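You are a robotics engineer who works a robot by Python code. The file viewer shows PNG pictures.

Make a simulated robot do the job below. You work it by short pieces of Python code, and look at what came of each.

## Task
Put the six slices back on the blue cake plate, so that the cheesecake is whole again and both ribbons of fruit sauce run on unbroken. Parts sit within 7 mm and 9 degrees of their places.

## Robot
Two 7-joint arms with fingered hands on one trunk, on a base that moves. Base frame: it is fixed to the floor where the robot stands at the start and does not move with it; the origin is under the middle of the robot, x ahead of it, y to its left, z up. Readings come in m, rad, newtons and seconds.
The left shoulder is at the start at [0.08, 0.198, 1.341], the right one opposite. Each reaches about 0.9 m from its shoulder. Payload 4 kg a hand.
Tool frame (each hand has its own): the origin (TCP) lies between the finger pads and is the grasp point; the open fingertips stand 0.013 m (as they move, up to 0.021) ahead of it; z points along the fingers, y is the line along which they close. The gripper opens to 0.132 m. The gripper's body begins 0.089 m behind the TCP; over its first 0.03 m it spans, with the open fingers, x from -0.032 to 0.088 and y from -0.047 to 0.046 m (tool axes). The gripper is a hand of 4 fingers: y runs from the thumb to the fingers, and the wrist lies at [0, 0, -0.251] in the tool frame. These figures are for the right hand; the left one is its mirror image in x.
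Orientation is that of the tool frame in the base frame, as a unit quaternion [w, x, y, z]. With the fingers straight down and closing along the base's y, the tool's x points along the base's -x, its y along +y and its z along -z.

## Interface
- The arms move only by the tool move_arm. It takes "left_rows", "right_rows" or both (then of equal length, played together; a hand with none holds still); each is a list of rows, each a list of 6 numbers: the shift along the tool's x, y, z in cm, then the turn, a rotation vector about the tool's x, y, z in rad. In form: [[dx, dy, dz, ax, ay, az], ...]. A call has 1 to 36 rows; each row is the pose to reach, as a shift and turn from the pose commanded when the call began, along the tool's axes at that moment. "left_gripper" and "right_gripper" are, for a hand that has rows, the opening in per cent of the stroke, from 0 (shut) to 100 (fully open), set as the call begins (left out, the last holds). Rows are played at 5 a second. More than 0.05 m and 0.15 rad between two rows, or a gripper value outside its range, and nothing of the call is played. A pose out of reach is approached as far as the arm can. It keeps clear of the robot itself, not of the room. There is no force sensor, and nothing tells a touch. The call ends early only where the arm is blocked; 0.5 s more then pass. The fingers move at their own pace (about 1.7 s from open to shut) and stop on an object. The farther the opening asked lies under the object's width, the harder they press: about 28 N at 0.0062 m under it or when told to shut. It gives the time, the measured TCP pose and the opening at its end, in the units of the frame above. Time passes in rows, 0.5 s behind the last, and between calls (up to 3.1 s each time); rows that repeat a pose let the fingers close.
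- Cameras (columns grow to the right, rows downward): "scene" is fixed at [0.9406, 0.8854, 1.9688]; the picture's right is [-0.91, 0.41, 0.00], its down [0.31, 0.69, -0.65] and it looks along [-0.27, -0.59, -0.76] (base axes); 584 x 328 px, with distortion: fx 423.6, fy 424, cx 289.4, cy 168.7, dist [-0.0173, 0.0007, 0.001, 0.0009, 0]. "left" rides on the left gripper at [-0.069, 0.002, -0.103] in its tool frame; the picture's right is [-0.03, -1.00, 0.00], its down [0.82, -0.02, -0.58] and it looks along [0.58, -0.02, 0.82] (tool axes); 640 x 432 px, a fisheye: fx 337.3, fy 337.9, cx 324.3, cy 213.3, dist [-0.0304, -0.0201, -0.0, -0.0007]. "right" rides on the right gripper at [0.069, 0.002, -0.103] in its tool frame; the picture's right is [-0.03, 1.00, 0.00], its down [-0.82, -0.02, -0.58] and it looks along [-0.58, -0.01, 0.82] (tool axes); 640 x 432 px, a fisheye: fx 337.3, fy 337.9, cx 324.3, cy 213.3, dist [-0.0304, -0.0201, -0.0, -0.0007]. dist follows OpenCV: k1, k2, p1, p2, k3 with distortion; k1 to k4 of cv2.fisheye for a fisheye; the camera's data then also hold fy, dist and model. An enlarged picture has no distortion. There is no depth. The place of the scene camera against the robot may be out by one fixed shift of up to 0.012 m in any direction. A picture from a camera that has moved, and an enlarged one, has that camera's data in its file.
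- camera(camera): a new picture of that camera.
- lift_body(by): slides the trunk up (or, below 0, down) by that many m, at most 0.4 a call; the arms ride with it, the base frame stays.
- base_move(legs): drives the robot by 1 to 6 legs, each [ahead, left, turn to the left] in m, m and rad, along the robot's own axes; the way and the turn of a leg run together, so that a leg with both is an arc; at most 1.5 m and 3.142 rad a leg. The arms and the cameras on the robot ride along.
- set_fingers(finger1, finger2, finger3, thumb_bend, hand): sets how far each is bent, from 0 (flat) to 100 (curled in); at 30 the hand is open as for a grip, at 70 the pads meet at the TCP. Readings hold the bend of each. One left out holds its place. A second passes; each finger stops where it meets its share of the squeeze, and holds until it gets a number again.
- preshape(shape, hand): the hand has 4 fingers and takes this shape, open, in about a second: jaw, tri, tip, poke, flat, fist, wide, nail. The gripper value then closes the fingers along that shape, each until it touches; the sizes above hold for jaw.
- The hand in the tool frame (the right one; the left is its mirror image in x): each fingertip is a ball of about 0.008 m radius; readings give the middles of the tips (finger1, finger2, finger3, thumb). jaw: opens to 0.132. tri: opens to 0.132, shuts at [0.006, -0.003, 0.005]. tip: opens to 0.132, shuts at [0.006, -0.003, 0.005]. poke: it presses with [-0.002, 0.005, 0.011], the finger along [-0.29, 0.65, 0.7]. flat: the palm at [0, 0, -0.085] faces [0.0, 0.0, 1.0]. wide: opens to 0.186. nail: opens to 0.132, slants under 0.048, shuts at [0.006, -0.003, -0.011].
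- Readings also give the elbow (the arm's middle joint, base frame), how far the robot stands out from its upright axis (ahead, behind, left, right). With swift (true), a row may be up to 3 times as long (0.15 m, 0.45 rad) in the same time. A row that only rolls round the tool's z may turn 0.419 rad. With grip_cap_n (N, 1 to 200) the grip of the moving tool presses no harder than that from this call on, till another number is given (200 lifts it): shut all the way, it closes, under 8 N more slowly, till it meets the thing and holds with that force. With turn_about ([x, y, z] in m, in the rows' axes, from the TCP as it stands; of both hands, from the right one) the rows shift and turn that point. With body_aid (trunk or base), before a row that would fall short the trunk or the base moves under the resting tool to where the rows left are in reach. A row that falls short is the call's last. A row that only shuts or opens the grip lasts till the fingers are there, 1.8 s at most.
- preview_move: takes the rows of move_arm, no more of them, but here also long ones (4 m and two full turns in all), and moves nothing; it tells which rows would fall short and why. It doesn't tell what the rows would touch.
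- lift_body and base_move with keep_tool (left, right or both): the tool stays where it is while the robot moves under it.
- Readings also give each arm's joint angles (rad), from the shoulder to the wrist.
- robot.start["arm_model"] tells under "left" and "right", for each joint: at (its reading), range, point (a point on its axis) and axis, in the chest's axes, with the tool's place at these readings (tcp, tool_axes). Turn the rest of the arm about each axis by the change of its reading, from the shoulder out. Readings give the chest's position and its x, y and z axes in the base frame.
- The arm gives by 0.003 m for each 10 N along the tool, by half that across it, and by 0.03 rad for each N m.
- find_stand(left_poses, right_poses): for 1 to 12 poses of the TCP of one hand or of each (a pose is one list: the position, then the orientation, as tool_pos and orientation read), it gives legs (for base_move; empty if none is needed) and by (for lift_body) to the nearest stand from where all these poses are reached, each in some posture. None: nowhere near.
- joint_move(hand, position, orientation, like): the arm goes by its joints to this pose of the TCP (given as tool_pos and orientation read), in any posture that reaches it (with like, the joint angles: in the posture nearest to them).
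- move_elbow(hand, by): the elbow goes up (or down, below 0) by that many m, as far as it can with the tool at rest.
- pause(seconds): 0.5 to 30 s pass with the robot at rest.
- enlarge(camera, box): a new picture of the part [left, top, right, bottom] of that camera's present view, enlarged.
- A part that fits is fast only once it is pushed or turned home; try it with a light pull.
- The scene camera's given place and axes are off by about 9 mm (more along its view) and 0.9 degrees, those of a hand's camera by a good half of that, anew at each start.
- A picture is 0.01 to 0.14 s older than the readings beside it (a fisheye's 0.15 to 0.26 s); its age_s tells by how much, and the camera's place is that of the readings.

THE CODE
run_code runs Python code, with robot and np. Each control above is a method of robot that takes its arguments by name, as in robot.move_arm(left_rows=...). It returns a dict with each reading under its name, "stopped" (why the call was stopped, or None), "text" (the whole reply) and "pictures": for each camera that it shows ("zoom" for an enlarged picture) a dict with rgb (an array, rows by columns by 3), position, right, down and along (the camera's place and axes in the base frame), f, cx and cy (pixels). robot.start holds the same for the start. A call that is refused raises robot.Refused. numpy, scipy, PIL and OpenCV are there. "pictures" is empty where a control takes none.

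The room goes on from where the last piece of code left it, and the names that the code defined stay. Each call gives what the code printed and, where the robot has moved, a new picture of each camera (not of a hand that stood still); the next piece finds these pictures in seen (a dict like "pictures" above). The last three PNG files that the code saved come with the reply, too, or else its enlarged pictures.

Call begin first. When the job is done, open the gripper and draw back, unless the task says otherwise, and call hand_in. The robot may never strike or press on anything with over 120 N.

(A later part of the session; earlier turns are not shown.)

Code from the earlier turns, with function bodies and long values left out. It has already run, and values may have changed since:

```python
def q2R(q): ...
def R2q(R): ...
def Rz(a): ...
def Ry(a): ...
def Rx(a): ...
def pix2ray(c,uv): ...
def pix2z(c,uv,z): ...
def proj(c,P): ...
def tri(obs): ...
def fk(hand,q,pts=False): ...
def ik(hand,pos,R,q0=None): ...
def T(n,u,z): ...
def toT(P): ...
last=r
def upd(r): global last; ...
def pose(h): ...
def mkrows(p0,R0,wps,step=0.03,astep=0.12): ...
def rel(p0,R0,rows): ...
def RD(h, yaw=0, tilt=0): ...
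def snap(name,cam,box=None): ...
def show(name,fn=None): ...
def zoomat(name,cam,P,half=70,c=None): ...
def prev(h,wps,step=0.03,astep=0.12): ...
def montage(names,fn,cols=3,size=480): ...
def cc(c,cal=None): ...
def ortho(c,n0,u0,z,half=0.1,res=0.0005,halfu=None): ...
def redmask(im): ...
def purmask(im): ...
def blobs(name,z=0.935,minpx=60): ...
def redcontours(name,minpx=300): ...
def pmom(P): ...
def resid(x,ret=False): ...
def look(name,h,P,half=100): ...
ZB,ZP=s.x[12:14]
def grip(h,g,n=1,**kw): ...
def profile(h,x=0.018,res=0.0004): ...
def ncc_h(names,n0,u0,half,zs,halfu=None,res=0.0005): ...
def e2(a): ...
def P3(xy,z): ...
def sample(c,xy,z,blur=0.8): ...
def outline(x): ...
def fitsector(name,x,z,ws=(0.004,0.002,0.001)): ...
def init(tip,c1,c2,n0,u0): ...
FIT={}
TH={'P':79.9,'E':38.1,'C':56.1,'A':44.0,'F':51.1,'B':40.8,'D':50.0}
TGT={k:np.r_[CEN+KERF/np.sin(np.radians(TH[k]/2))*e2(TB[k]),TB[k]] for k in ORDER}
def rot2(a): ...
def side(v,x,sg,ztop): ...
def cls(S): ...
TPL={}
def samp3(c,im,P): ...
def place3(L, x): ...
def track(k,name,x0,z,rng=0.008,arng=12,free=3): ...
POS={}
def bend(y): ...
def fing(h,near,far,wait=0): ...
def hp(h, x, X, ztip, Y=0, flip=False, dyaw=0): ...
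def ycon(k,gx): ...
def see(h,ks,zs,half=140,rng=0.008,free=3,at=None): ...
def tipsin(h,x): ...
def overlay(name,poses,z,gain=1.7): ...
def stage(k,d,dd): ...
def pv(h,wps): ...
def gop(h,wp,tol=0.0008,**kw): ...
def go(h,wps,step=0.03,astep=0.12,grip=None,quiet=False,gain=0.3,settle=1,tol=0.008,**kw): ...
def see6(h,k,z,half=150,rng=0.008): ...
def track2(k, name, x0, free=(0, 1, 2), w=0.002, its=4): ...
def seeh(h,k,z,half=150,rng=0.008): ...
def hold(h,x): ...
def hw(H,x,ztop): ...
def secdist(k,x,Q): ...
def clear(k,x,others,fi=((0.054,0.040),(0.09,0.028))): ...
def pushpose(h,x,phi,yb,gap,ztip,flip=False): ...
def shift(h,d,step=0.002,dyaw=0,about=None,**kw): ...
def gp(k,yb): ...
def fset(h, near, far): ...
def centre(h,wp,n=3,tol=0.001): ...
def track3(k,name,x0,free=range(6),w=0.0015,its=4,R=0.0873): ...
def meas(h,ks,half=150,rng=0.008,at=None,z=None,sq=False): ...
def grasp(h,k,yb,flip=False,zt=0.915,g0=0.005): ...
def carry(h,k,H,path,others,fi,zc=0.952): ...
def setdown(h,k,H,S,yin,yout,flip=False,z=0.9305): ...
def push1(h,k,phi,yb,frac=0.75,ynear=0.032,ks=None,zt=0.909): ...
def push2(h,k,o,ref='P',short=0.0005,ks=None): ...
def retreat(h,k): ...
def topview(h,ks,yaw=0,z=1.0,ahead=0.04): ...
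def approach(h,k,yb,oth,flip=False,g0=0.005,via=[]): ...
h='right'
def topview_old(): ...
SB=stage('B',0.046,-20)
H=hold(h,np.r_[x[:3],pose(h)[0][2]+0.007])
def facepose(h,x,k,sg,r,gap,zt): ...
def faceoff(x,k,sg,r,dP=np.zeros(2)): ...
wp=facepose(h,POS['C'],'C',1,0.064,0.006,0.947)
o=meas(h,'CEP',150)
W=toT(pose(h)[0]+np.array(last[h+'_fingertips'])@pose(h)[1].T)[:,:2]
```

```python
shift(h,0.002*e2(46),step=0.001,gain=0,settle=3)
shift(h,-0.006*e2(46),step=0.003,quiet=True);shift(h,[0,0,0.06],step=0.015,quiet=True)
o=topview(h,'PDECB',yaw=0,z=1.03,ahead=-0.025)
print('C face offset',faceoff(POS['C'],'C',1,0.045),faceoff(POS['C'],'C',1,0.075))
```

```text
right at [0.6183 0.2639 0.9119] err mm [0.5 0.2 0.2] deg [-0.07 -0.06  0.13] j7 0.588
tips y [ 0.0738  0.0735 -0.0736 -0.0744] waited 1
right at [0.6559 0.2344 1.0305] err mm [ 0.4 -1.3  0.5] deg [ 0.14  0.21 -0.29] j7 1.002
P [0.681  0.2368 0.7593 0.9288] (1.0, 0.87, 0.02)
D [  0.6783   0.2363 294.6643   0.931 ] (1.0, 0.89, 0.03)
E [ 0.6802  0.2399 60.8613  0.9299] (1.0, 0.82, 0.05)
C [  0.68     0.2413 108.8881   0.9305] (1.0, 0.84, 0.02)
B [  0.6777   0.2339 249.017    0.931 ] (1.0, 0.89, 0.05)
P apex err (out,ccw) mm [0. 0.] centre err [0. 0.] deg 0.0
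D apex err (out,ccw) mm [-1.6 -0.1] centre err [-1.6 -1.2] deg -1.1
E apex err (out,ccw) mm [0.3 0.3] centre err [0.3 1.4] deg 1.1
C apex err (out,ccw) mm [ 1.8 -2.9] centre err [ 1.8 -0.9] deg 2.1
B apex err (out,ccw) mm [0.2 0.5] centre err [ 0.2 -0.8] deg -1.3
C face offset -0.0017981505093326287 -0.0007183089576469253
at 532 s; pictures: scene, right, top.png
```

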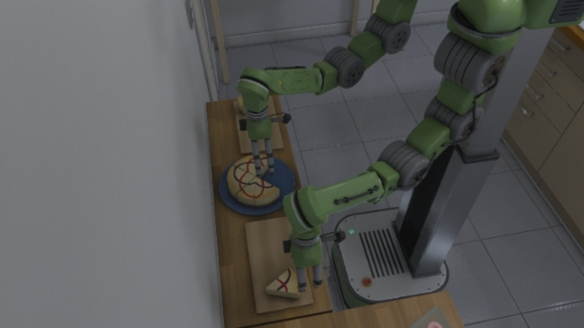

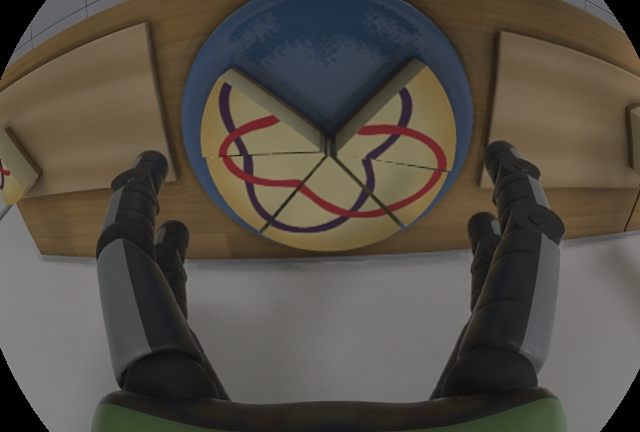

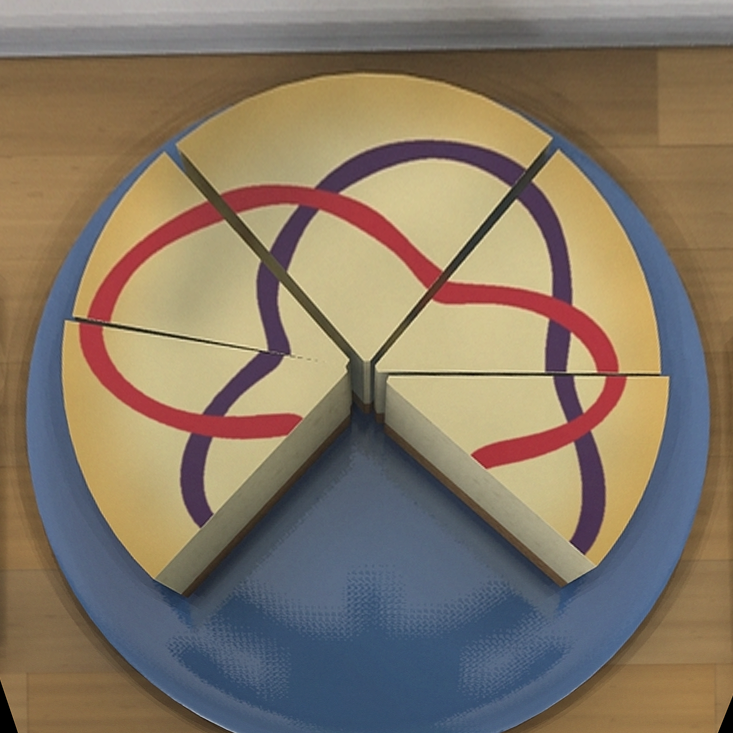

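```python
sav=dict(POS)
POS['A']=TGT['A'].copy();POS['F']=TGT['F'].copy()
for d in(0.04,0.045,0.05):
    print(d,'F last',clear('F',stage('F',d,0),'AB',((0.0515,0.0375),(0.087,0.032))),'A last',clear('A',stage('A',d,0),'CF',((0.053,0.034),(0.089,0.029))))
    print('  A first',clear('A',stage('A',d,15),'CB',((0.053,0.034),(0.089,0.029))))
POS.update(sav)
go(h,[(T(0.63,0.05,1.02),RD(h,0)),(T(0.66,-0.11,1.01),RD(h,13))])
o=meas(h,'A',150,z=ZB);POS['A']=o['A'][:3].copy()
```

```text
0.04 F last {'A': (np.float64(19.3), np.float64(4.6)), 'B': (np.float64(17.8), np.float64(4.3))} A last {'C': (np.float64(17.3), np.float64(5.0)), 'F': (np.float64(17.0), np.float64(5.0))}
  A first {'C': (np.float64(26.3), np.float64(0.7)), 'B': (np.float64(37.6), np.float64(62.9))}
0.045 F last {'A': (np.float64(21.4), np.float64(9.1)), 'B': (np.float64(19.9), np.float64(8.9))} A last {'C': (np.float64(19.1), np.float64(9.6)), 'F': (np.float64(18.9), np.float64(9.6))}
  A first {'C': (np.float64(29.4), np.float64(5.6)), 'B': (np.float64(41.7), np.float64(67.0))}
0.05 F last {'A': (np.float64(23.6), np.float64(13.7)), 'B': (np.float64(22.1), np.float64(13.4))} A last {'C': (np.float64(21.0), np.float64(14.2)), 'F': (np.float64(20.7), np.float64(14.2))}
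  A first {'C': (np.float64(32.4), np.float64(10.6)), 'B': (np.float64(45.9), np.float64(71.2))}
right at [ 0.6626 -0.1116  1.0106] err mm [ 2.6 -1.6  0.6] deg [-0.   -0.11  0.04] j7 0.129
  A [ 0.6184 -0.1399 13.4491  0.9275  0.2459 -0.2537  1.    ] (1.0, 0.77, 0.02) | vs POS [ 3.  -3.4] -0.4
at 536 s; pictures: scene, right, 729_zoom.png
```

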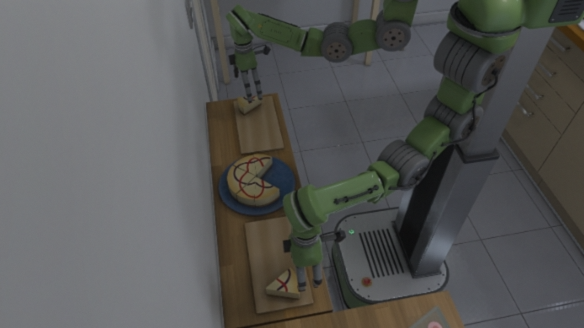

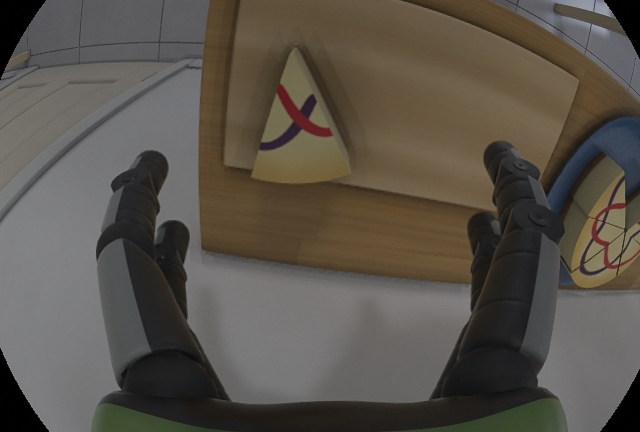

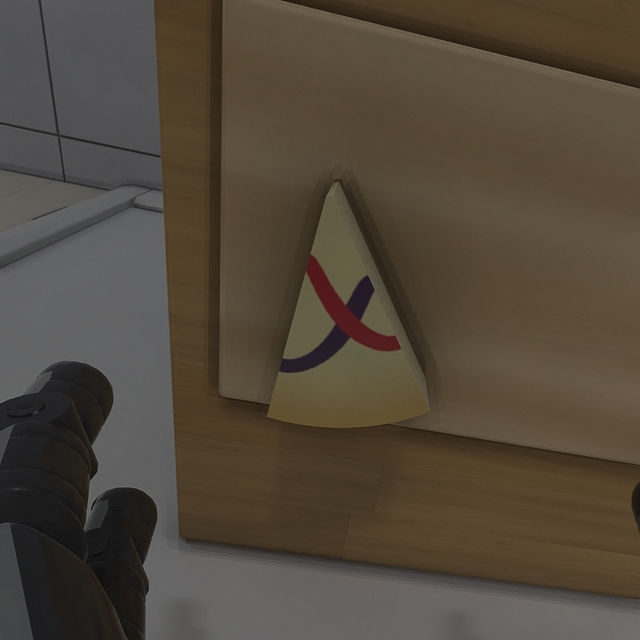

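```python
yb=0.029
approach(h,'A',yb,'',flip=True)
H=grasp(h,'A',yb,flip=True,zt=0.9155)
SA=stage('A',0.045,6)
print(SA,clear('A',SA,'CB',((0.053,0.034),(0.089,0.029))),toT(hw(H,SA,ZP)[0]))
```

```text
clear inner  outer 
tips y [ 0.036   0.03   -0.0298 -0.0364] waited 1
right at [ 0.6919 -0.1223  0.9852] err mm [-0.5 -0.1  0.2] deg [0.   0.   0.05] j7 0.222
centred err mm [-0.8  0.1 -0.3]
  A [ 0.6155 -0.1414 13.4714  0.9271  0.1661 -0.3343  1.    ] (1.0, 0.86, 0.03) | vs POS [-2.9 -1.5] 0.0
centred err mm [ 0.8 -0.5 -0.2]
[[ 0.0583  0.0352  0.9457]
 [ 0.0945  0.0294  0.9455]
 [ 0.0951 -0.0304  0.9462]
 [ 0.0581 -0.0372  0.9465]]
right at [ 0.6907 -0.1234  0.9201] err mm [ 1.1  0.2 -0.4] deg [0.12 0.23 0.14] j7 0.354
right at [ 0.6844 -0.1245  0.9209] err mm [1.6 0.7 0.4] deg [-0.11  0.23  0.26] j7 0.34
  A [ 0.611  -0.1368 13.7232  0.9286  1.0058 -3.841   0.8849] (1.0, 0.84, 0.04) | vs POS [-4.4  4.6] 0.3
[[ 0.0553  0.0267  0.9147]
 [ 0.0916  0.0213  0.9145]
 [ 0.0918 -0.025   0.9155]
 [ 0.0546 -0.0255  0.9157]]
right at [ 0.6855 -0.1257  0.9321] err mm [ 2.2 -0.7 -0.5] deg [-0.08  0.16  0.18] j7 0.316
  A [ 0.611  -0.1361 13.7766  0.9413  1.4309 -3.9256  0.8719] (1.0, 0.84, 0.05) | vs POS [-0.   0.7] 0.1
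[[ 0.0562  0.0251  0.9254]
 [ 0.0925  0.0197  0.9252]
 [ 0.0927 -0.0266  0.9262]
 [ 0.0555 -0.0271  0.9264]]
slice rose 0.0126 hand rose 0.0107
[  0.635084     0.25013777 156.7       ] {'C': (np.float64(23.4), np.float64(7.7)), 'B': (np.float64(45.1), np.float64(70.4))} [0.56939397 0.28656458 0.91719105]
at 553 s; pictures: scene, right, 740_zoom.png, 751_zoom.png, 755_zoom.png
```

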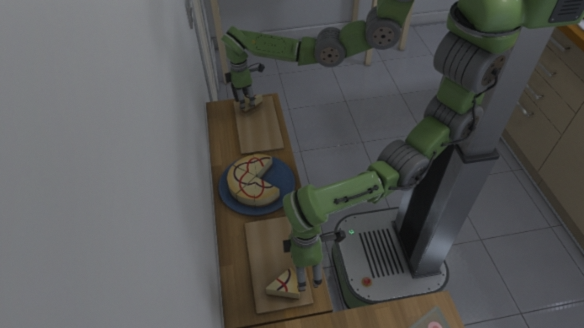

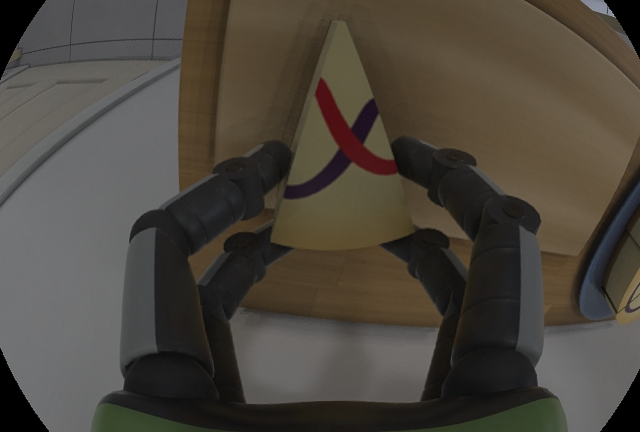

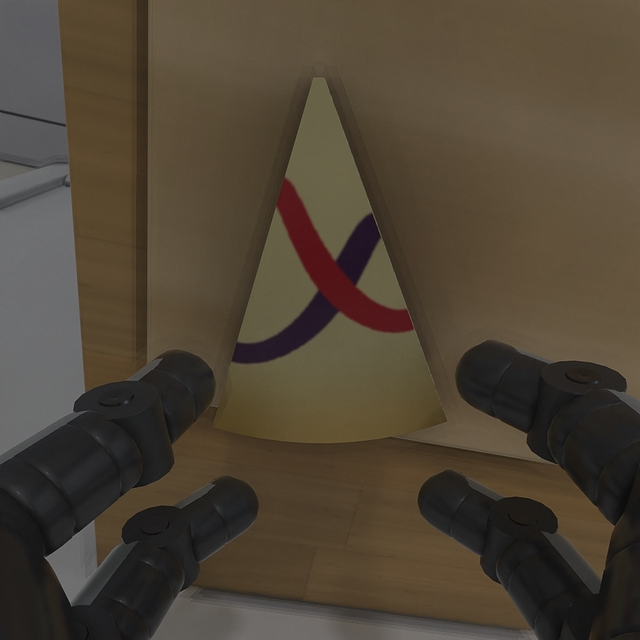

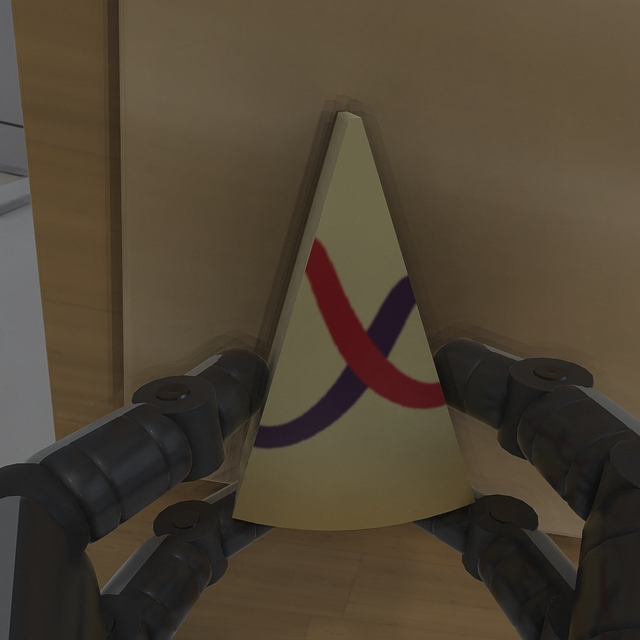

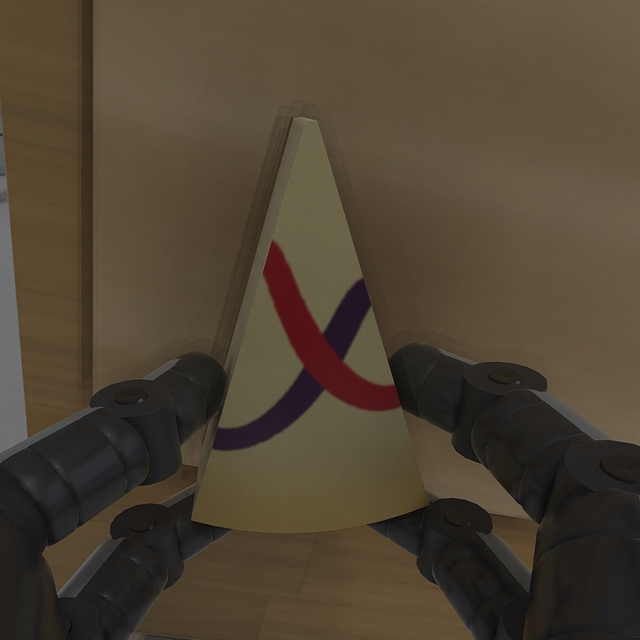

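```python
x=POS['A']
H=hold(h,np.r_[x[:2]-0.0013*e2(x[2]+90),x[2],pose(h)[0][2]+0.0095])
SA=stage('A',0.044,6)
wps=[hw(H,POS['A'],0.955),hw(H,np.array([0.625,-0.06,70]),0.96),hw(H,np.array([0.615,0.02,100]),0.982),hw(H,np.array([0.615,0.15,125]),0.984),hw(H,SA,0.984),hw(H,SA,0.942)]
go(h,wps,step=0.018,astep=0.1)
POS['A']=SA.copy()
o=meas(h,'A',z=0.942,sq=True);print(tipsin(h,o['A'][:3]))
W=toT(pose(h)[0]+np.array(last[h+'_fingertips'])@pose(h)[1].T)[:,:2];print([ (k,secdist(k,POS[k],W).round(4)) for k in 'CB'])
```

```text
right at [0.5682 0.2857 0.9337] err mm [-1.6  0.6  1.2] deg [ 0.19 -0.4  -0.16] j7 -1.251
  A [  0.635    0.2518 156.9704   0.9413   0.7952  -4.1406   0.8614] (1.0, 0.88, 0.06) | vs TGT [-43.1  15. ] 0.3
[[ 0.0564  0.0276  0.9272]
 [ 0.0927  0.0219  0.9269]
 [ 0.0925 -0.0244  0.9282]
 [ 0.0553 -0.0246  0.9286]]
[('C', array([0.0693, 0.0838, 0.0599, 0.025 ])), ('B', array([0.0911, 0.1273, 0.1418, 0.1065]))]
at 562 s; pictures: scene, right, 761_zoom.png
```

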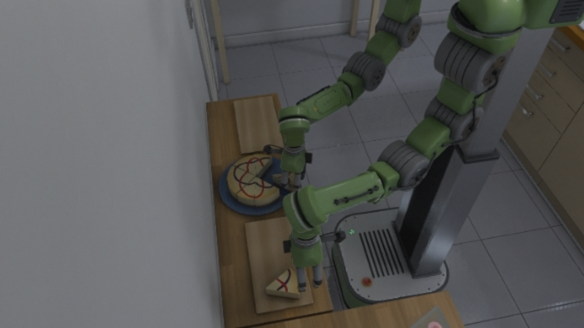

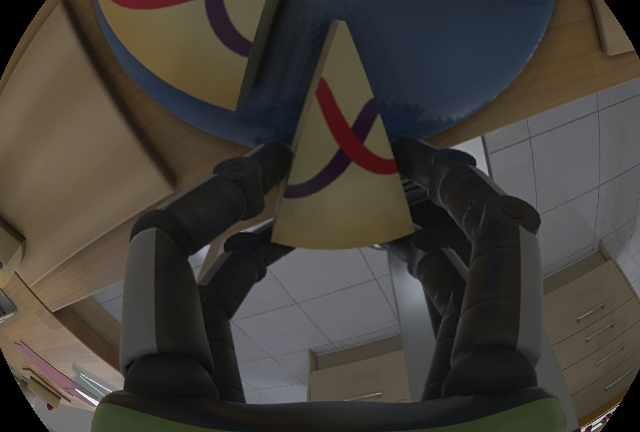

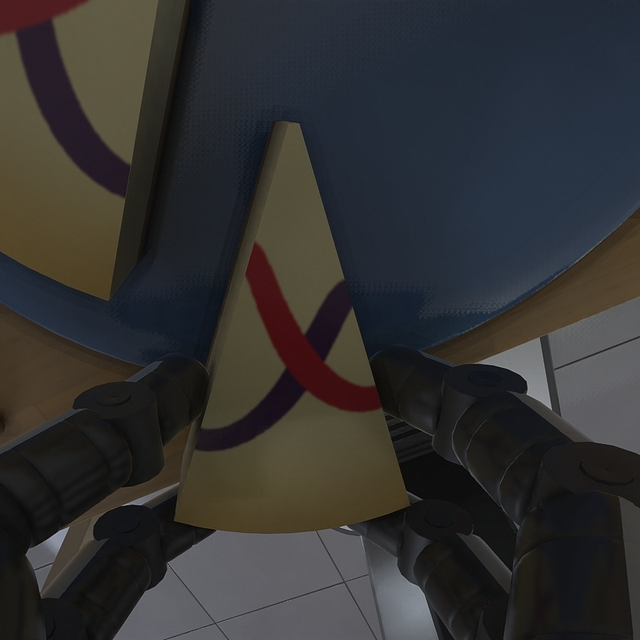

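```python
SA=stage('A',0.040,6)
o=setdown(h,'A',H,SA,0.035,0.030,flip=True,z=0.9308)
assert abs(o['A'][4])<6 and abs(o['A'][5])<3 and np.linalg.norm(o['A'][:2]-SA[:2])<0.008
p=toT(pose(h)[0])
go(h,[(T(p[0],p[1],0.98),RD(h,156)),(T(p[0],p[1],0.98),RD(h,70)),(T(0.55,0.29,0.98),RD(h,-20))])
o=meas(h,'A',z=ZP+0.002);POS['A']=o['A'][:3].copy()
o=push1(h,'A',1,0.023,ks='ACBP',ynear=0.04)
```

```text
right at [0.5749 0.2831 0.9212] err mm [ 1.2 -0.8 -0.1] deg [ 0.19 -0.4  -0.16] j7 -1.237
tips y [0.0357, 0.0308, -0.0312, -0.0361]
right at [0.5717 0.2848 0.9558] err mm [ 0.4 -0.  -0.5] deg [ 0.13 -0.28 -0.11] j7 -1.302
  A [  0.6404   0.2509 157.0224   0.9297   2.263   -0.3891   0.9942] (1.0, 0.88, 0.05) | vs TGT [-37.6  14.1] 0.3
right at [0.5506 0.2898 0.9798] err mm [ 0.6 -0.2 -0.2] deg [-0.04  0.25 -0.03] j7 1.51
  A [  0.6432   0.2509 157.0167   0.9283   2.1747   0.0371   1.    ] (1.0, 0.88, 0.07) | vs TGT [-34.8  14.1] 0.3
tips y [ 0.041   0.0226 -0.0231 -0.041 ] waited 0
centred err mm [-0.6  0.1  0. ]
right at [0.5364 0.2952 0.9148] err mm [0.7 0.9 0.8] deg [-0.11  0.4   0.03] j7 1.794
right at [0.5685 0.2815 0.9127] err mm [-0.   0.  -1.3] deg [-0.    0.36  0.27] j7 1.749
  A [  0.6734   0.2392 157.7613   0.9267  -0.3198  -0.0489   1.    ] (1.0, 0.89, 0.04) | vs TGT [-4.6  2.4] 1.1
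  C [  0.6783   0.2421 109.0298   0.9298   0.1996   0.2615   1.    ] (0.71, 0.42, 0.02) | vs TGT [-1.6  4.4] 2.4
  B [  0.6795   0.2332 248.1144   0.9282   0.6115   0.2152   1.    ] (0.29, 0.43, 0.07) | vs TGT [-0.1  0.2] -2.1
  P [ 0.6808  0.2369  0.6659  0.9287  0.5122 -0.3741  1.    ] (0.22, 0.33, 0.06) | vs TGT [-1.3  1.2] 0.1
[[ 0.1319 -0.0405  0.9073]
 [ 0.0954 -0.0223  0.9081]
 [ 0.0951  0.0236  0.9066]
 [ 0.1322  0.0415  0.9077]]
at 584 s; pictures: scene, right, 769_zoom.png, 774_zoom.png, 783_zoom.png
```

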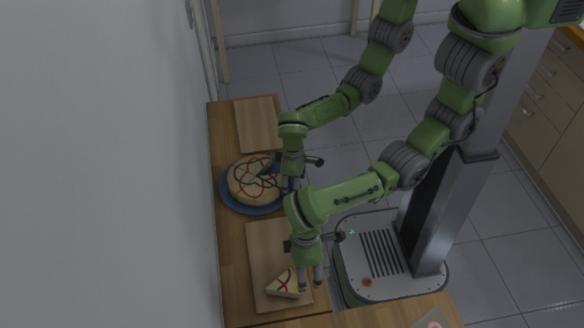

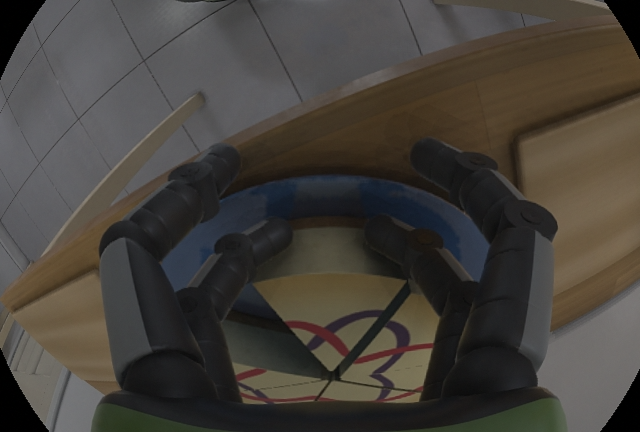

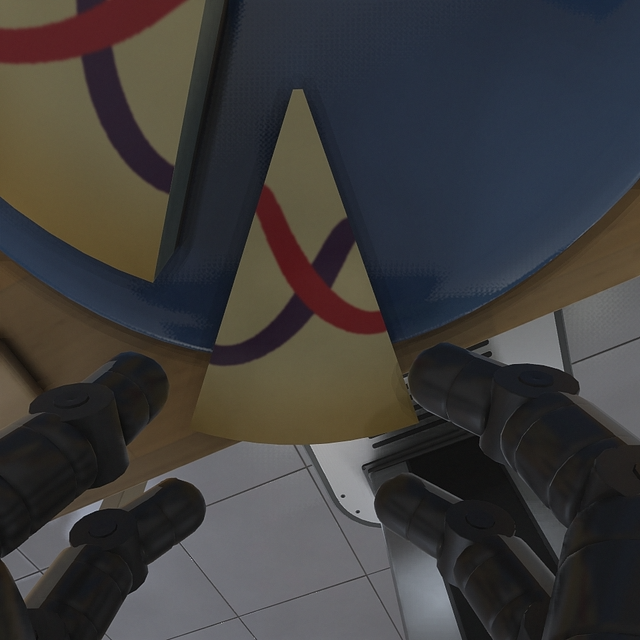

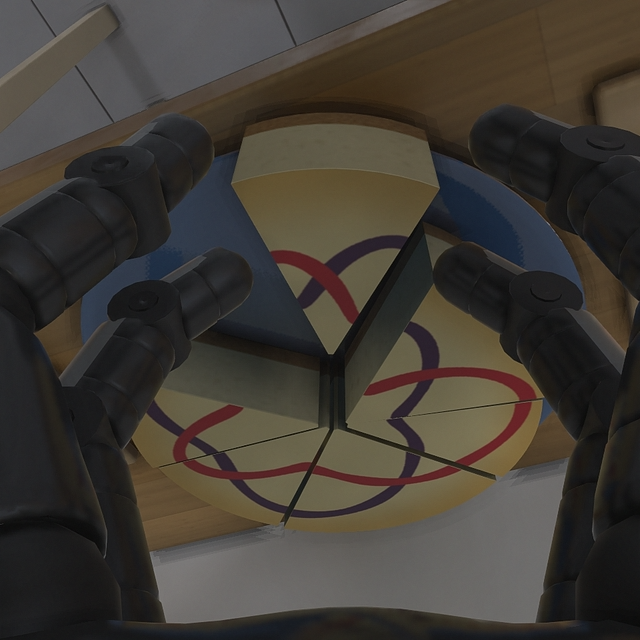

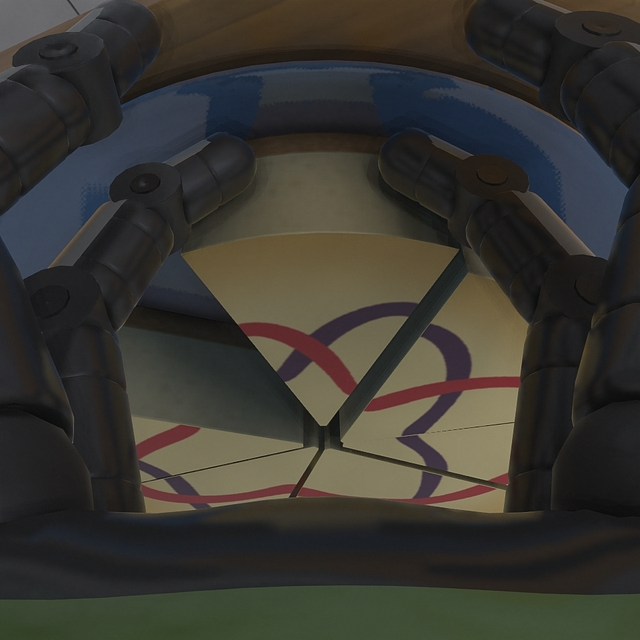

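```python
f_=0.0873/0.0886
TPL['A']['pts']=TPL['A']['pts']*f_;TPL['A']['in']=[a*f_ for a in TPL['A']['in']];FIT['A','r5z'][4]=0.0873
o=meas(h,'AP',140);print(tipsin(h,o['A'][:3]))
o=push2(h,'A',o,ks='ACP',short=0.0005)
retreat(h,'A')
o=topview(h,'PDECBA',yaw=0,z=1.03,ahead=-0.03)
print('slot faces',[round(faceoff(POS[k],k,sg,r)*1000,1) for k,sg in(('A',1),('B',-1)) for r in(0.02,0.08)])
```

```text
A [  0.6709   0.2402 157.7581   0.9281  -0.3287  -0.061    1.    ] (1.0, 0.89, 0.04) | vs TGT [-7.2  3.4] 1.1
  P [ 0.6809  0.2368  0.6302  0.9286  0.5297 -0.3752  1.    ] (0.21, 0.33, 0.06) | vs TGT [-1.2  1.1] 0.1
[[ 0.1292 -0.0405  0.9072]
 [ 0.0927 -0.0223  0.908 ]
 [ 0.0924  0.0236  0.9065]
 [ 0.1295  0.0415  0.9076]]
push by [ 5.7 -2.2] -1.1
right at [0.5754 0.2812 0.9144] err mm [0.4 0.1 0.4] deg [ 0.03 -0.25  0.24] j7 1.768
  A [  0.6761   0.2391 156.8259   0.9281  -0.3733   0.0775   1.    ] (1.0, 0.89, 0.04) | vs TGT [-1.9  2.3] 0.1
  C [  0.6779   0.2436 109.0323   0.9295   0.0676   0.3682   1.    ] (0.7, 0.41, 0.02) | vs TGT [-2.   5.9] 2.4
  P [ 0.6803  0.2385  0.6148  0.9285  0.437  -0.5271  1.    ] (0.27, 0.38, 0.05) | vs TGT [-1.7  2.8] 0.1
tips y [ 0.0737  0.0738 -0.0741 -0.0735] waited 2
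right at [0.6501 0.2363 1.0321] err mm [-0.4  0.6  2.1] deg [-0.    0.    0.05] j7 0.929
P [0.6818 0.2359 0.7528 0.9285] (1.0, 0.87, 0.02)
D [  0.6791   0.2354 294.6526   0.9305] (1.0, 0.89, 0.03)
E [ 0.681   0.239  60.8624  0.9295] (1.0, 0.83, 0.05)
C [  0.6807   0.2404 108.8827   0.9301] (1.0, 0.83, 0.02)
B [  0.6784   0.2331 248.9968   0.9305] (1.0, 0.89, 0.05)
A [  0.6769   0.2366 156.8673   0.9296] (1.0, 0.89, 0.05)
P apex err (out,ccw) mm [0. 0.] centre err [ 0. -0.] deg 0.0
D apex err (out,ccw) mm [-1.6 -0.1] centre err [-1.6 -1.2] deg -1.1
E apex err (out,ccw) mm [0.4 0.2] centre err [0.3 1.3] deg 1.1
C apex err (out,ccw) mm [ 1.8 -2.9] centre err [ 1.8 -0.9] deg 2.0
B apex err (out,ccw) mm [0.2 0.4] centre err [ 0.2 -0.9] deg -1.3
A apex err (out,ccw) mm [-0.2  0.3] centre err [-0.2  0.3] deg -0.0
slot faces [np.float64(0.3), np.float64(0.3), np.float64(-0.0), np.float64(1.4)]
at 594 s; pictures: scene, right, top.png
```

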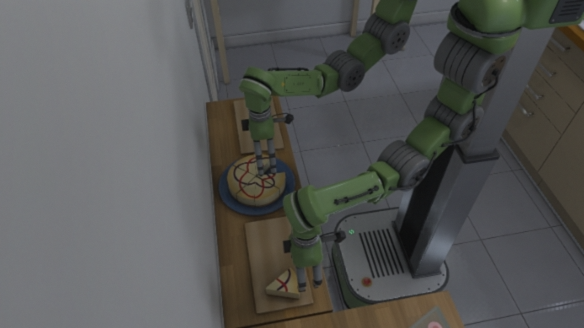

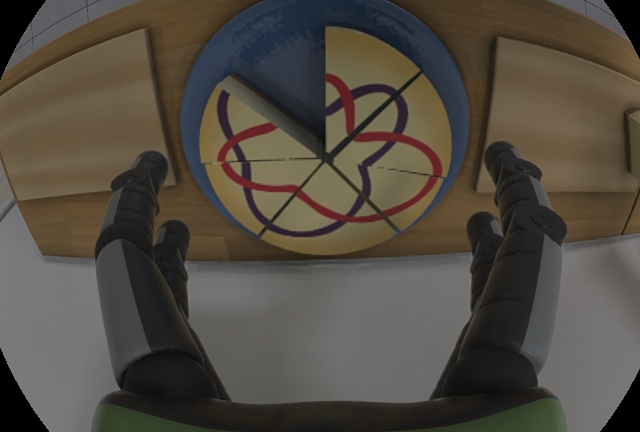

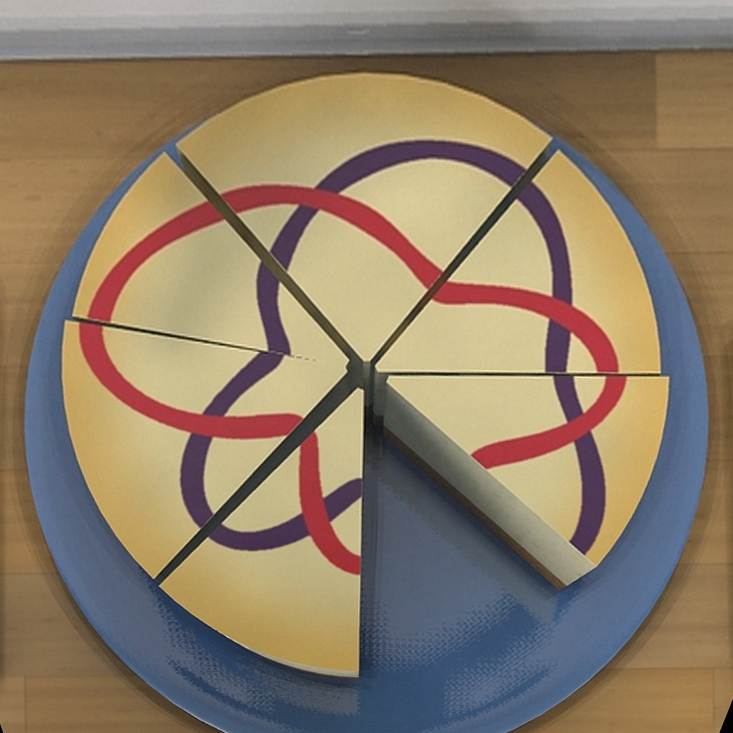

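```python
go('right',[(T(0.60,-0.10,1.03),RD('right',0))])
h='left'
fset(h,0.06,0.06)
o=meas(h,'F',150,z=ZB);POS['F']=o['F'][:3].copy();POS['F'][2]%=360
yb=0.031
approach(h,'F',yb,'')
H=grasp(h,'F',yb,zt=0.9155)
SF=stage('F',0.041,0)
print(SF,clear('F',SF,'AB',((0.052,0.037),(0.088,0.032))),toT(hw(H,SF,ZP)[0]))
```

```text
right at [ 0.601  -0.1006  1.0306] err mm [ 1.  -0.6  0.6] deg [ 0.01  0.11 -0.06] j7 0.138
tips y [ 0.0617  0.061  -0.0613 -0.0611] waited 0
  F [   0.7023    0.6125 -173.3062    0.9294    0.0062   -0.1032    1.    ] (1.0, 0.88, 0.01) | vs POS [-1.1 -0.6] 0.3
clear inner  outer 
tips y [ 0.0319  0.0396 -0.0395 -0.0307] waited 0
left at [0.6281 0.6022 0.9852] err mm [ 0.8 -1.5  0.2] deg [-0.11  0.01 -0.19] j7 0.319
centred err mm [-0.4  1.  -1.5]
  F [  0.7012   0.6114 186.6529   0.93    -0.02     0.1177   1.    ] (1.0, 0.79, 0.02) | vs POS [-1.1 -1.1] -0.0
centred err mm [-0.5 -0.4 -1.1]
[[ 0.0944  0.0322  0.9443]
 [ 0.058   0.04    0.9445]
 [ 0.0577 -0.0391  0.9447]
 [ 0.0948 -0.0304  0.945 ]]
left at [0.6251 0.6034 0.9201] err mm [-1.1  0.8 -0.4] deg [-0.12 -0.11 -0.15] j7 0.48
left at [0.6323 0.6022 0.9217] err mm [-0.8 -1.2  1.2] deg [-0.12 -0.11 -0.15] j7 0.492
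  F [  0.7028   0.6125 187.1395   0.9315   0.679   -2.7569   0.9208] (1.0, 0.8, 0.06) | vs POS [1.5 1.1] 0.5
[[ 0.0897  0.0263  0.9157]
 [ 0.0535  0.0314  0.9155]
 [ 0.0525 -0.0319  0.9151]
 [ 0.0896 -0.0214  0.9147]]
left at [0.6337 0.6029 0.9334] err mm [ 0.8 -0.2  0.5] deg [-0.19  0.05 -0.1 ] j7 0.463
  F [  0.7037   0.6143 187.0446   0.9416   1.5208  -1.9855   0.9093] (1.0, 0.81, 0.05) | vs POS [0.9 1.9] -0.1
[[ 0.0892  0.0275  0.9275]
 [ 0.0533  0.0315  0.9281]
 [ 0.0521 -0.0308  0.9268]
 [ 0.0891 -0.0202  0.9266]]
slice rose 0.0101 hand rose 0.0118
[  0.64100376   0.21790824 204.25      ] {'A': (np.float64(19.4), np.float64(5.8)), 'B': (np.float64(18.2), np.float64(5.5))} [0.57773649 0.18639689 0.92156306]
at 617 s; pictures: scene, right, left, 820_zoom.png, 832_zoom.png, 836_zoom.png
```

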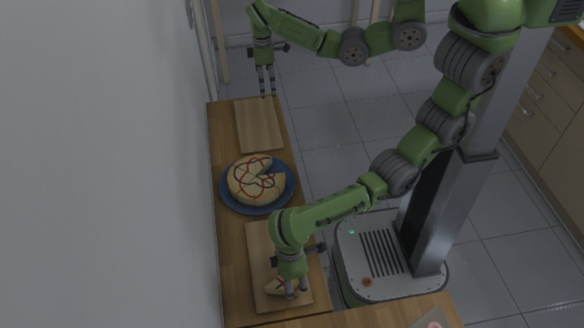

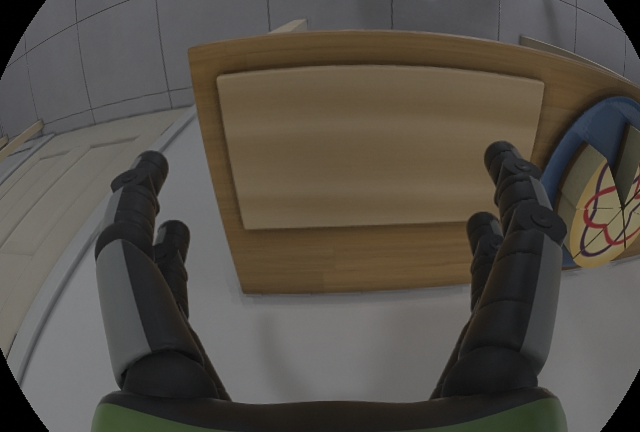

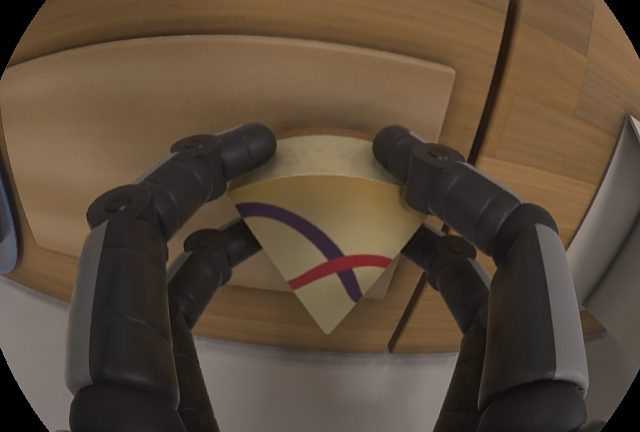

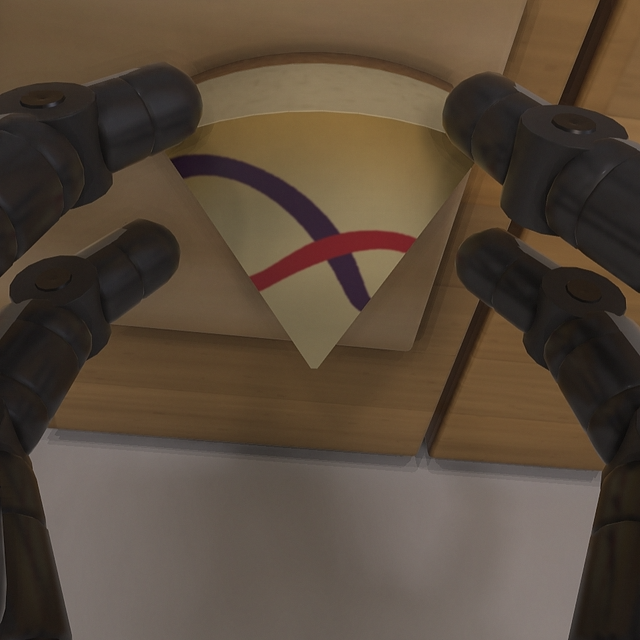

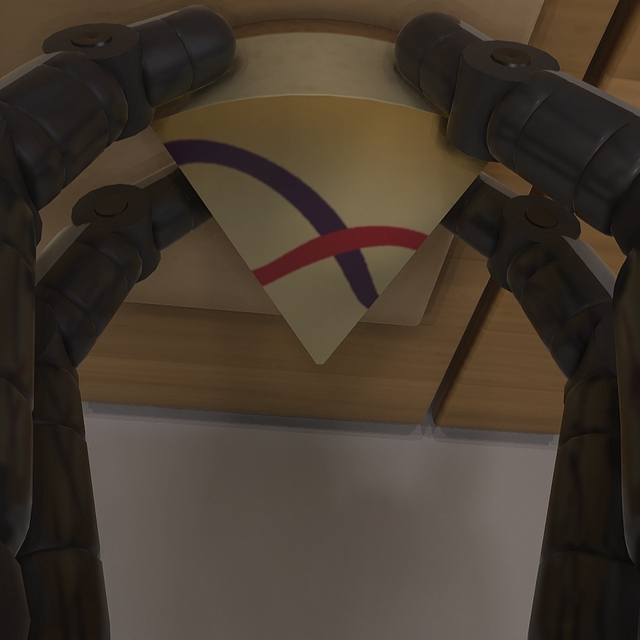

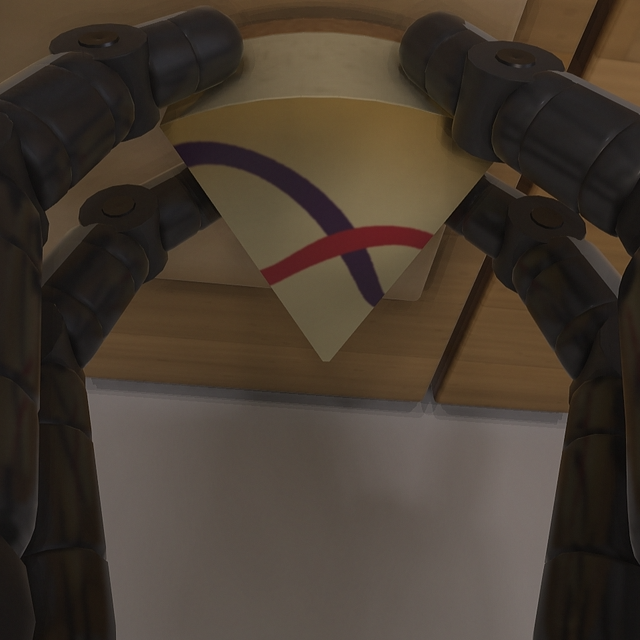

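```python
x1=np.array([0.68,0.46,195.])
go(h,[hw(H,POS['F'],0.952),hw(H,x1,0.955)],step=0.018)
POS['F']=x1.copy()
o=meas(h,'F',z=0.955,sq=True);print(tipsin(h,o['F'][:3]),o['F'][3]-pose(h)[0][2])
assert abs(o['F'][4])<4 and abs(o['F'][3]-0.955)<0.004
go(h,[hw(H,np.array([0.66,0.42,200.]),0.984),hw(H,SF,0.984)],step=0.018)
go(h,[hw(H,SF,0.972)],step=0.006)
POS['F']=SF.copy()
o=meas(h,'F',z=0.972,sq=True);print(tipsin(h,o['F'][:3]))
W=toT(pose(h)[0]+np.array(last[h+'_fingertips'])@pose(h)[1].T)[:,:2];print([ (k,secdist(k,POS[k],W).round(4)) for k in 'AB'])
print(clear('F',o['F'][:3],'AB',((0.052,0.037),(0.088,0.032))))
```

```text
left at [0.6124 0.4383 0.9484] err mm [-0.1 -0.7  0.1] deg [-0.23 -0.11  0.07] j7 0.829
  F [  0.68     0.4583 195.0903   0.9582   2.1193  -1.8052   0.8997] (0.93, 0.76, 0.06) | vs POS [-0.  -1.7] 0.1
[[ 0.0888  0.0263  0.9424]
 [ 0.0529  0.0303  0.943 ]
 [ 0.0517 -0.032   0.9414]
 [ 0.0887 -0.0214  0.9411]] 0.009912139971618328
left at [0.5789 0.1856 0.9755] err mm [ 1.1 -0.8 -1.8] deg [ 0.56  0.18 -0.12] j7 1.473
left at [0.5775 0.1849 0.9646] err mm [-0.2 -1.5 -0.7] deg [ 0.24 -0.08 -0.01] j7 1.525
  F [  0.6417   0.2169 204.2596   0.9719   2.7513  -1.9949   0.9009] (0.99, 0.78, 0.05) | vs TGT [-36.7 -17.8] 0.0
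[[ 0.0902  0.0276  0.9584]
 [ 0.0543  0.0316  0.959 ]
 [ 0.0531 -0.0307  0.958 ]
 [ 0.0901 -0.0201  0.9576]]
[('A', array([0.086 , 0.0723, 0.0183, 0.0563])), ('B', array([0.0526, 0.0168, 0.0679, 0.0771]))]
{'A': (np.float64(20.4), np.float64(5.1)), 'B': (np.float64(17.0), np.float64(5.5))}
at 626 s; pictures: scene, left, 841_zoom.png, 846_zoom.png
```

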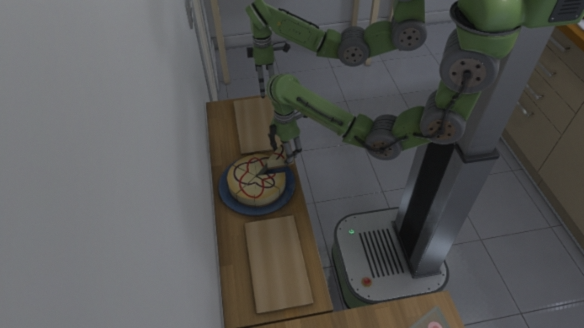

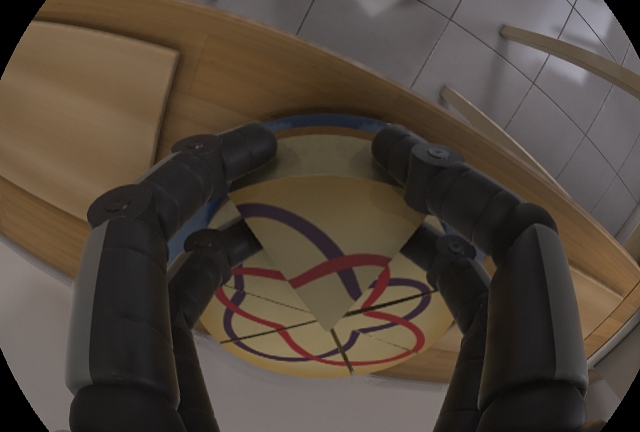

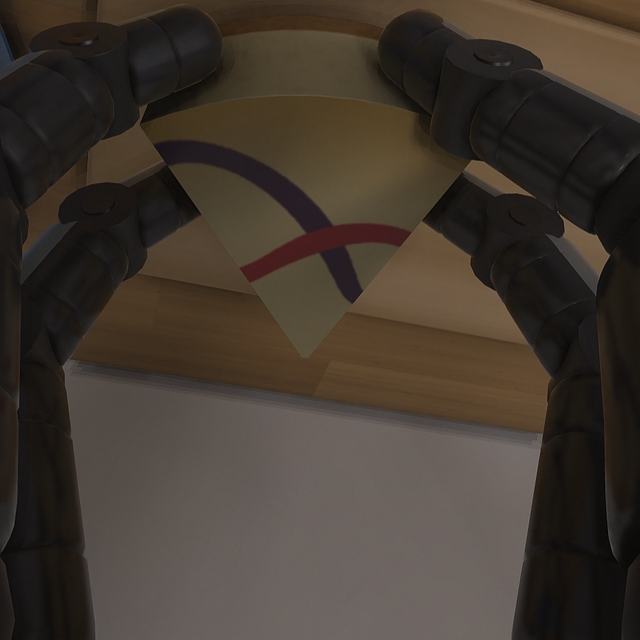

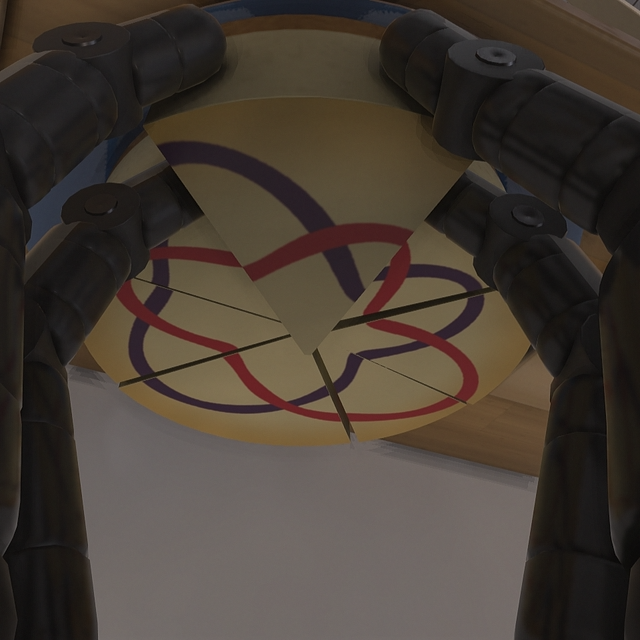

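```python
SF=stage('F',0.042,0)
go(h,[hw(H,SF,0.945)],step=0.006)
o=setdown(h,'F',H,SF,0.037,0.031,z=0.9303)
assert abs(o['F'][4])<6 and abs(o['F'][5])<3 and np.linalg.norm(o['F'][:2]-SF[:2])<0.008
o=push1(h,'F',0,0.025,ks='FABP',ynear=0.042,frac=0.72)
```

```text
left at [0.5778 0.1871 0.9381] err mm [ 1.   1.1 -0.2] deg [ 0.23  0.04 -0.01] j7 1.613
left at [0.5768 0.186  0.9226] err mm [-0.   0.1 -1. ] deg [-0.13  0.12 -0.01] j7 1.667
tips y [0.0309, 0.0369, -0.0387, -0.0326]
left at [0.5732 0.185  0.959 ] err mm [-0.9  0.2  0.7] deg [-0.09  0.09  0.11] j7 1.545
  F [  0.6421   0.2159 203.0186   0.9309   2.4962   0.0778   1.0011] (1.0, 0.83, 0.02) | vs TGT [-36.2 -18.9] -1.2
tips y [ 0.0416  0.0255 -0.0256 -0.0426] waited 0
centred err mm [-0.8  1.   0.3]
left at [0.5372 0.1693 0.9128] err mm [ 1.3 -1.4 -1.2] deg [-0.01  0.11  0.11] j7 1.745
left at [0.5684 0.1853 0.9144] err mm [-0.7 -0.2  0.4] deg [-0.02  0.23 -0.09] j7 1.698
  F [  0.6678   0.2291 204.5829   0.93     0.1513  -0.0883   1.    ] (0.97, 0.88, 0.04) | vs TGT [-10.6  -5.7] 0.3
  A [  0.6752   0.2343 156.6462   0.9299   0.0728   0.0908   1.    ] (0.98, 0.52, 0.03) | vs TGT [-2.9 -2.5] -0.1
  B [  0.6759   0.2308 248.7233   0.9306   0.5625  -0.597    1.    ] (0.88, 0.54, 0.04) | vs TGT [-3.6 -2.2] -1.5
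  P [ 0.6793  0.2338  0.7022  0.9293 -0.4034  0.063   1.    ] (0.41, 0.83, 0.04) | vs TGT [-2.8 -1.9] 0.2
[[ 0.1268  0.0397  0.9084]
 [ 0.0911  0.0241  0.909 ]
 [ 0.09   -0.0257  0.9089]
 [ 0.1269 -0.0445  0.9095]]
at 643 s; pictures: scene, left, 855_zoom.png, 864_zoom.png
```

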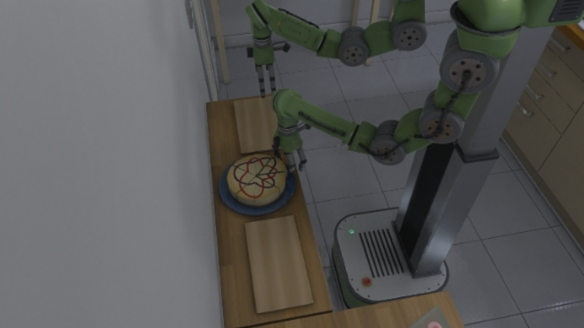

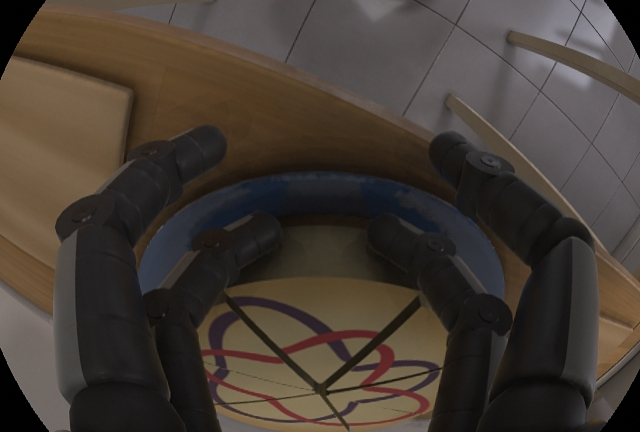

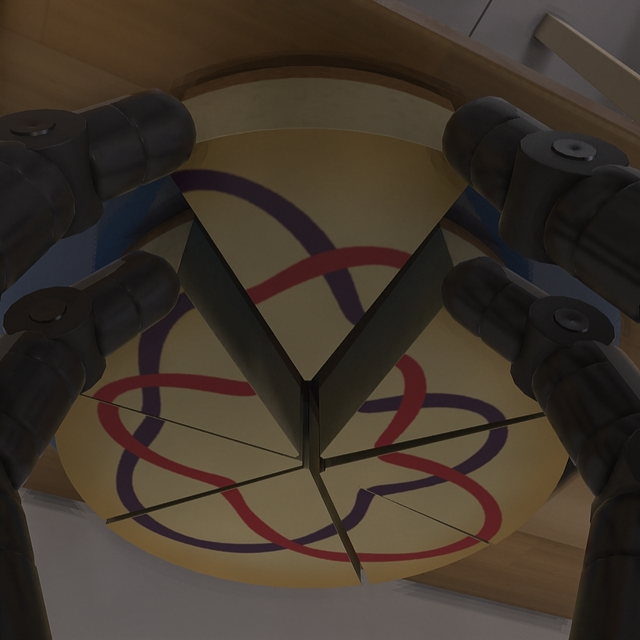

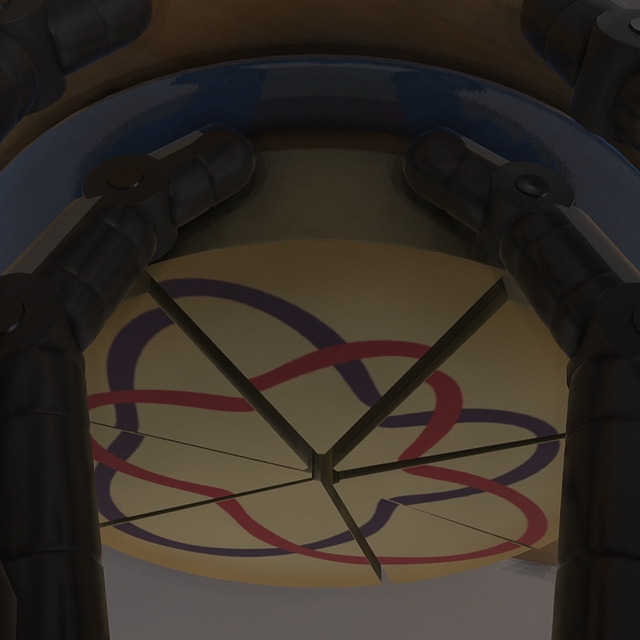

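```python
shift(h,[0.0075,0.0036],gain=0,settle=2)
POS['F']=TGT['F'].copy()
o=meas(h,'FABP',140)
retreat(h,'F')
o=topview(h,'PDECBAF',yaw=0,z=1.03,ahead=-0.035)
```

```text
left at [0.575  0.189  0.9137] err mm [-1.6 -0.1 -0.3] deg [-0.02  0.23 -0.2 ] j7 1.684
  F [  0.6757   0.2331 204.9282   0.9299   0.0363  -0.0186   1.    ] (1.0, 0.88, 0.04) | vs TGT [-2.7 -1.7] 0.7
  A [  0.6761   0.2351 156.6048   0.9299  -0.086    0.0973   1.    ] (0.99, 0.49, 0.04) | vs TGT [-2.  -1.6] -0.1
  B [  0.6779   0.2318 248.8724   0.9299   0.4166  -0.4277   1.    ] (0.71, 0.49, 0.05) | vs TGT [-1.6 -1.2] -1.3
  P [ 0.6803  0.2347  0.753   0.9295 -0.2766  0.0923  1.    ] (0.44, 0.83, 0.04) | vs TGT [-1.8 -1. ] 0.2
tips y [ 0.0745  0.0745 -0.074  -0.0739] waited 2
left at [0.6434 0.2379 1.0298] err mm [-2.1  2.2 -0.2] deg [-0.16 -0.33 -0.06] j7 0.817
P [0.6809 0.2354 0.6548 0.9283] (0.54, 0.87, 0.04)
D [  0.6782   0.2347 294.6432   0.9302] (0.96, 0.88, 0.03)
E [ 0.6798  0.2385 60.7732  0.9297] (1.0, 0.83, 0.05)
C [  0.6795   0.2398 108.8486   0.9306] (1.0, 0.84, 0.02)
B [  0.6774   0.2324 249.0576   0.9304] (1.0, 0.88, 0.06)
A [  0.6757   0.236  156.8418   0.9303] (1.0, 0.89, 0.04)
F [  0.6753   0.2336 204.9136   0.9303] (1.0, 0.88, 0.02)
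P apex err (out,ccw) mm [0. 0.] centre err [-0. -0.] deg 0.0
D apex err (out,ccw) mm [-1.6 -0.1] centre err [-1.6 -1.2] deg -1.1
E apex err (out,ccw) mm [0.4 0.2] centre err [0.4 1.3] deg 1.1
C apex err (out,ccw) mm [ 1.8 -3. ] centre err [ 1.8 -1. ] deg 2.1
B apex err (out,ccw) mm [0.2 0.5] centre err [ 0.2 -0.7] deg -1.2
A apex err (out,ccw) mm [-0.3  0.3] centre err [-0.3  0.3] deg 0.0
F apex err (out,ccw) mm [0.9 0.6] centre err [0.9 1.1] deg 0.5
at 652 s; pictures: scene, left, top.png
```

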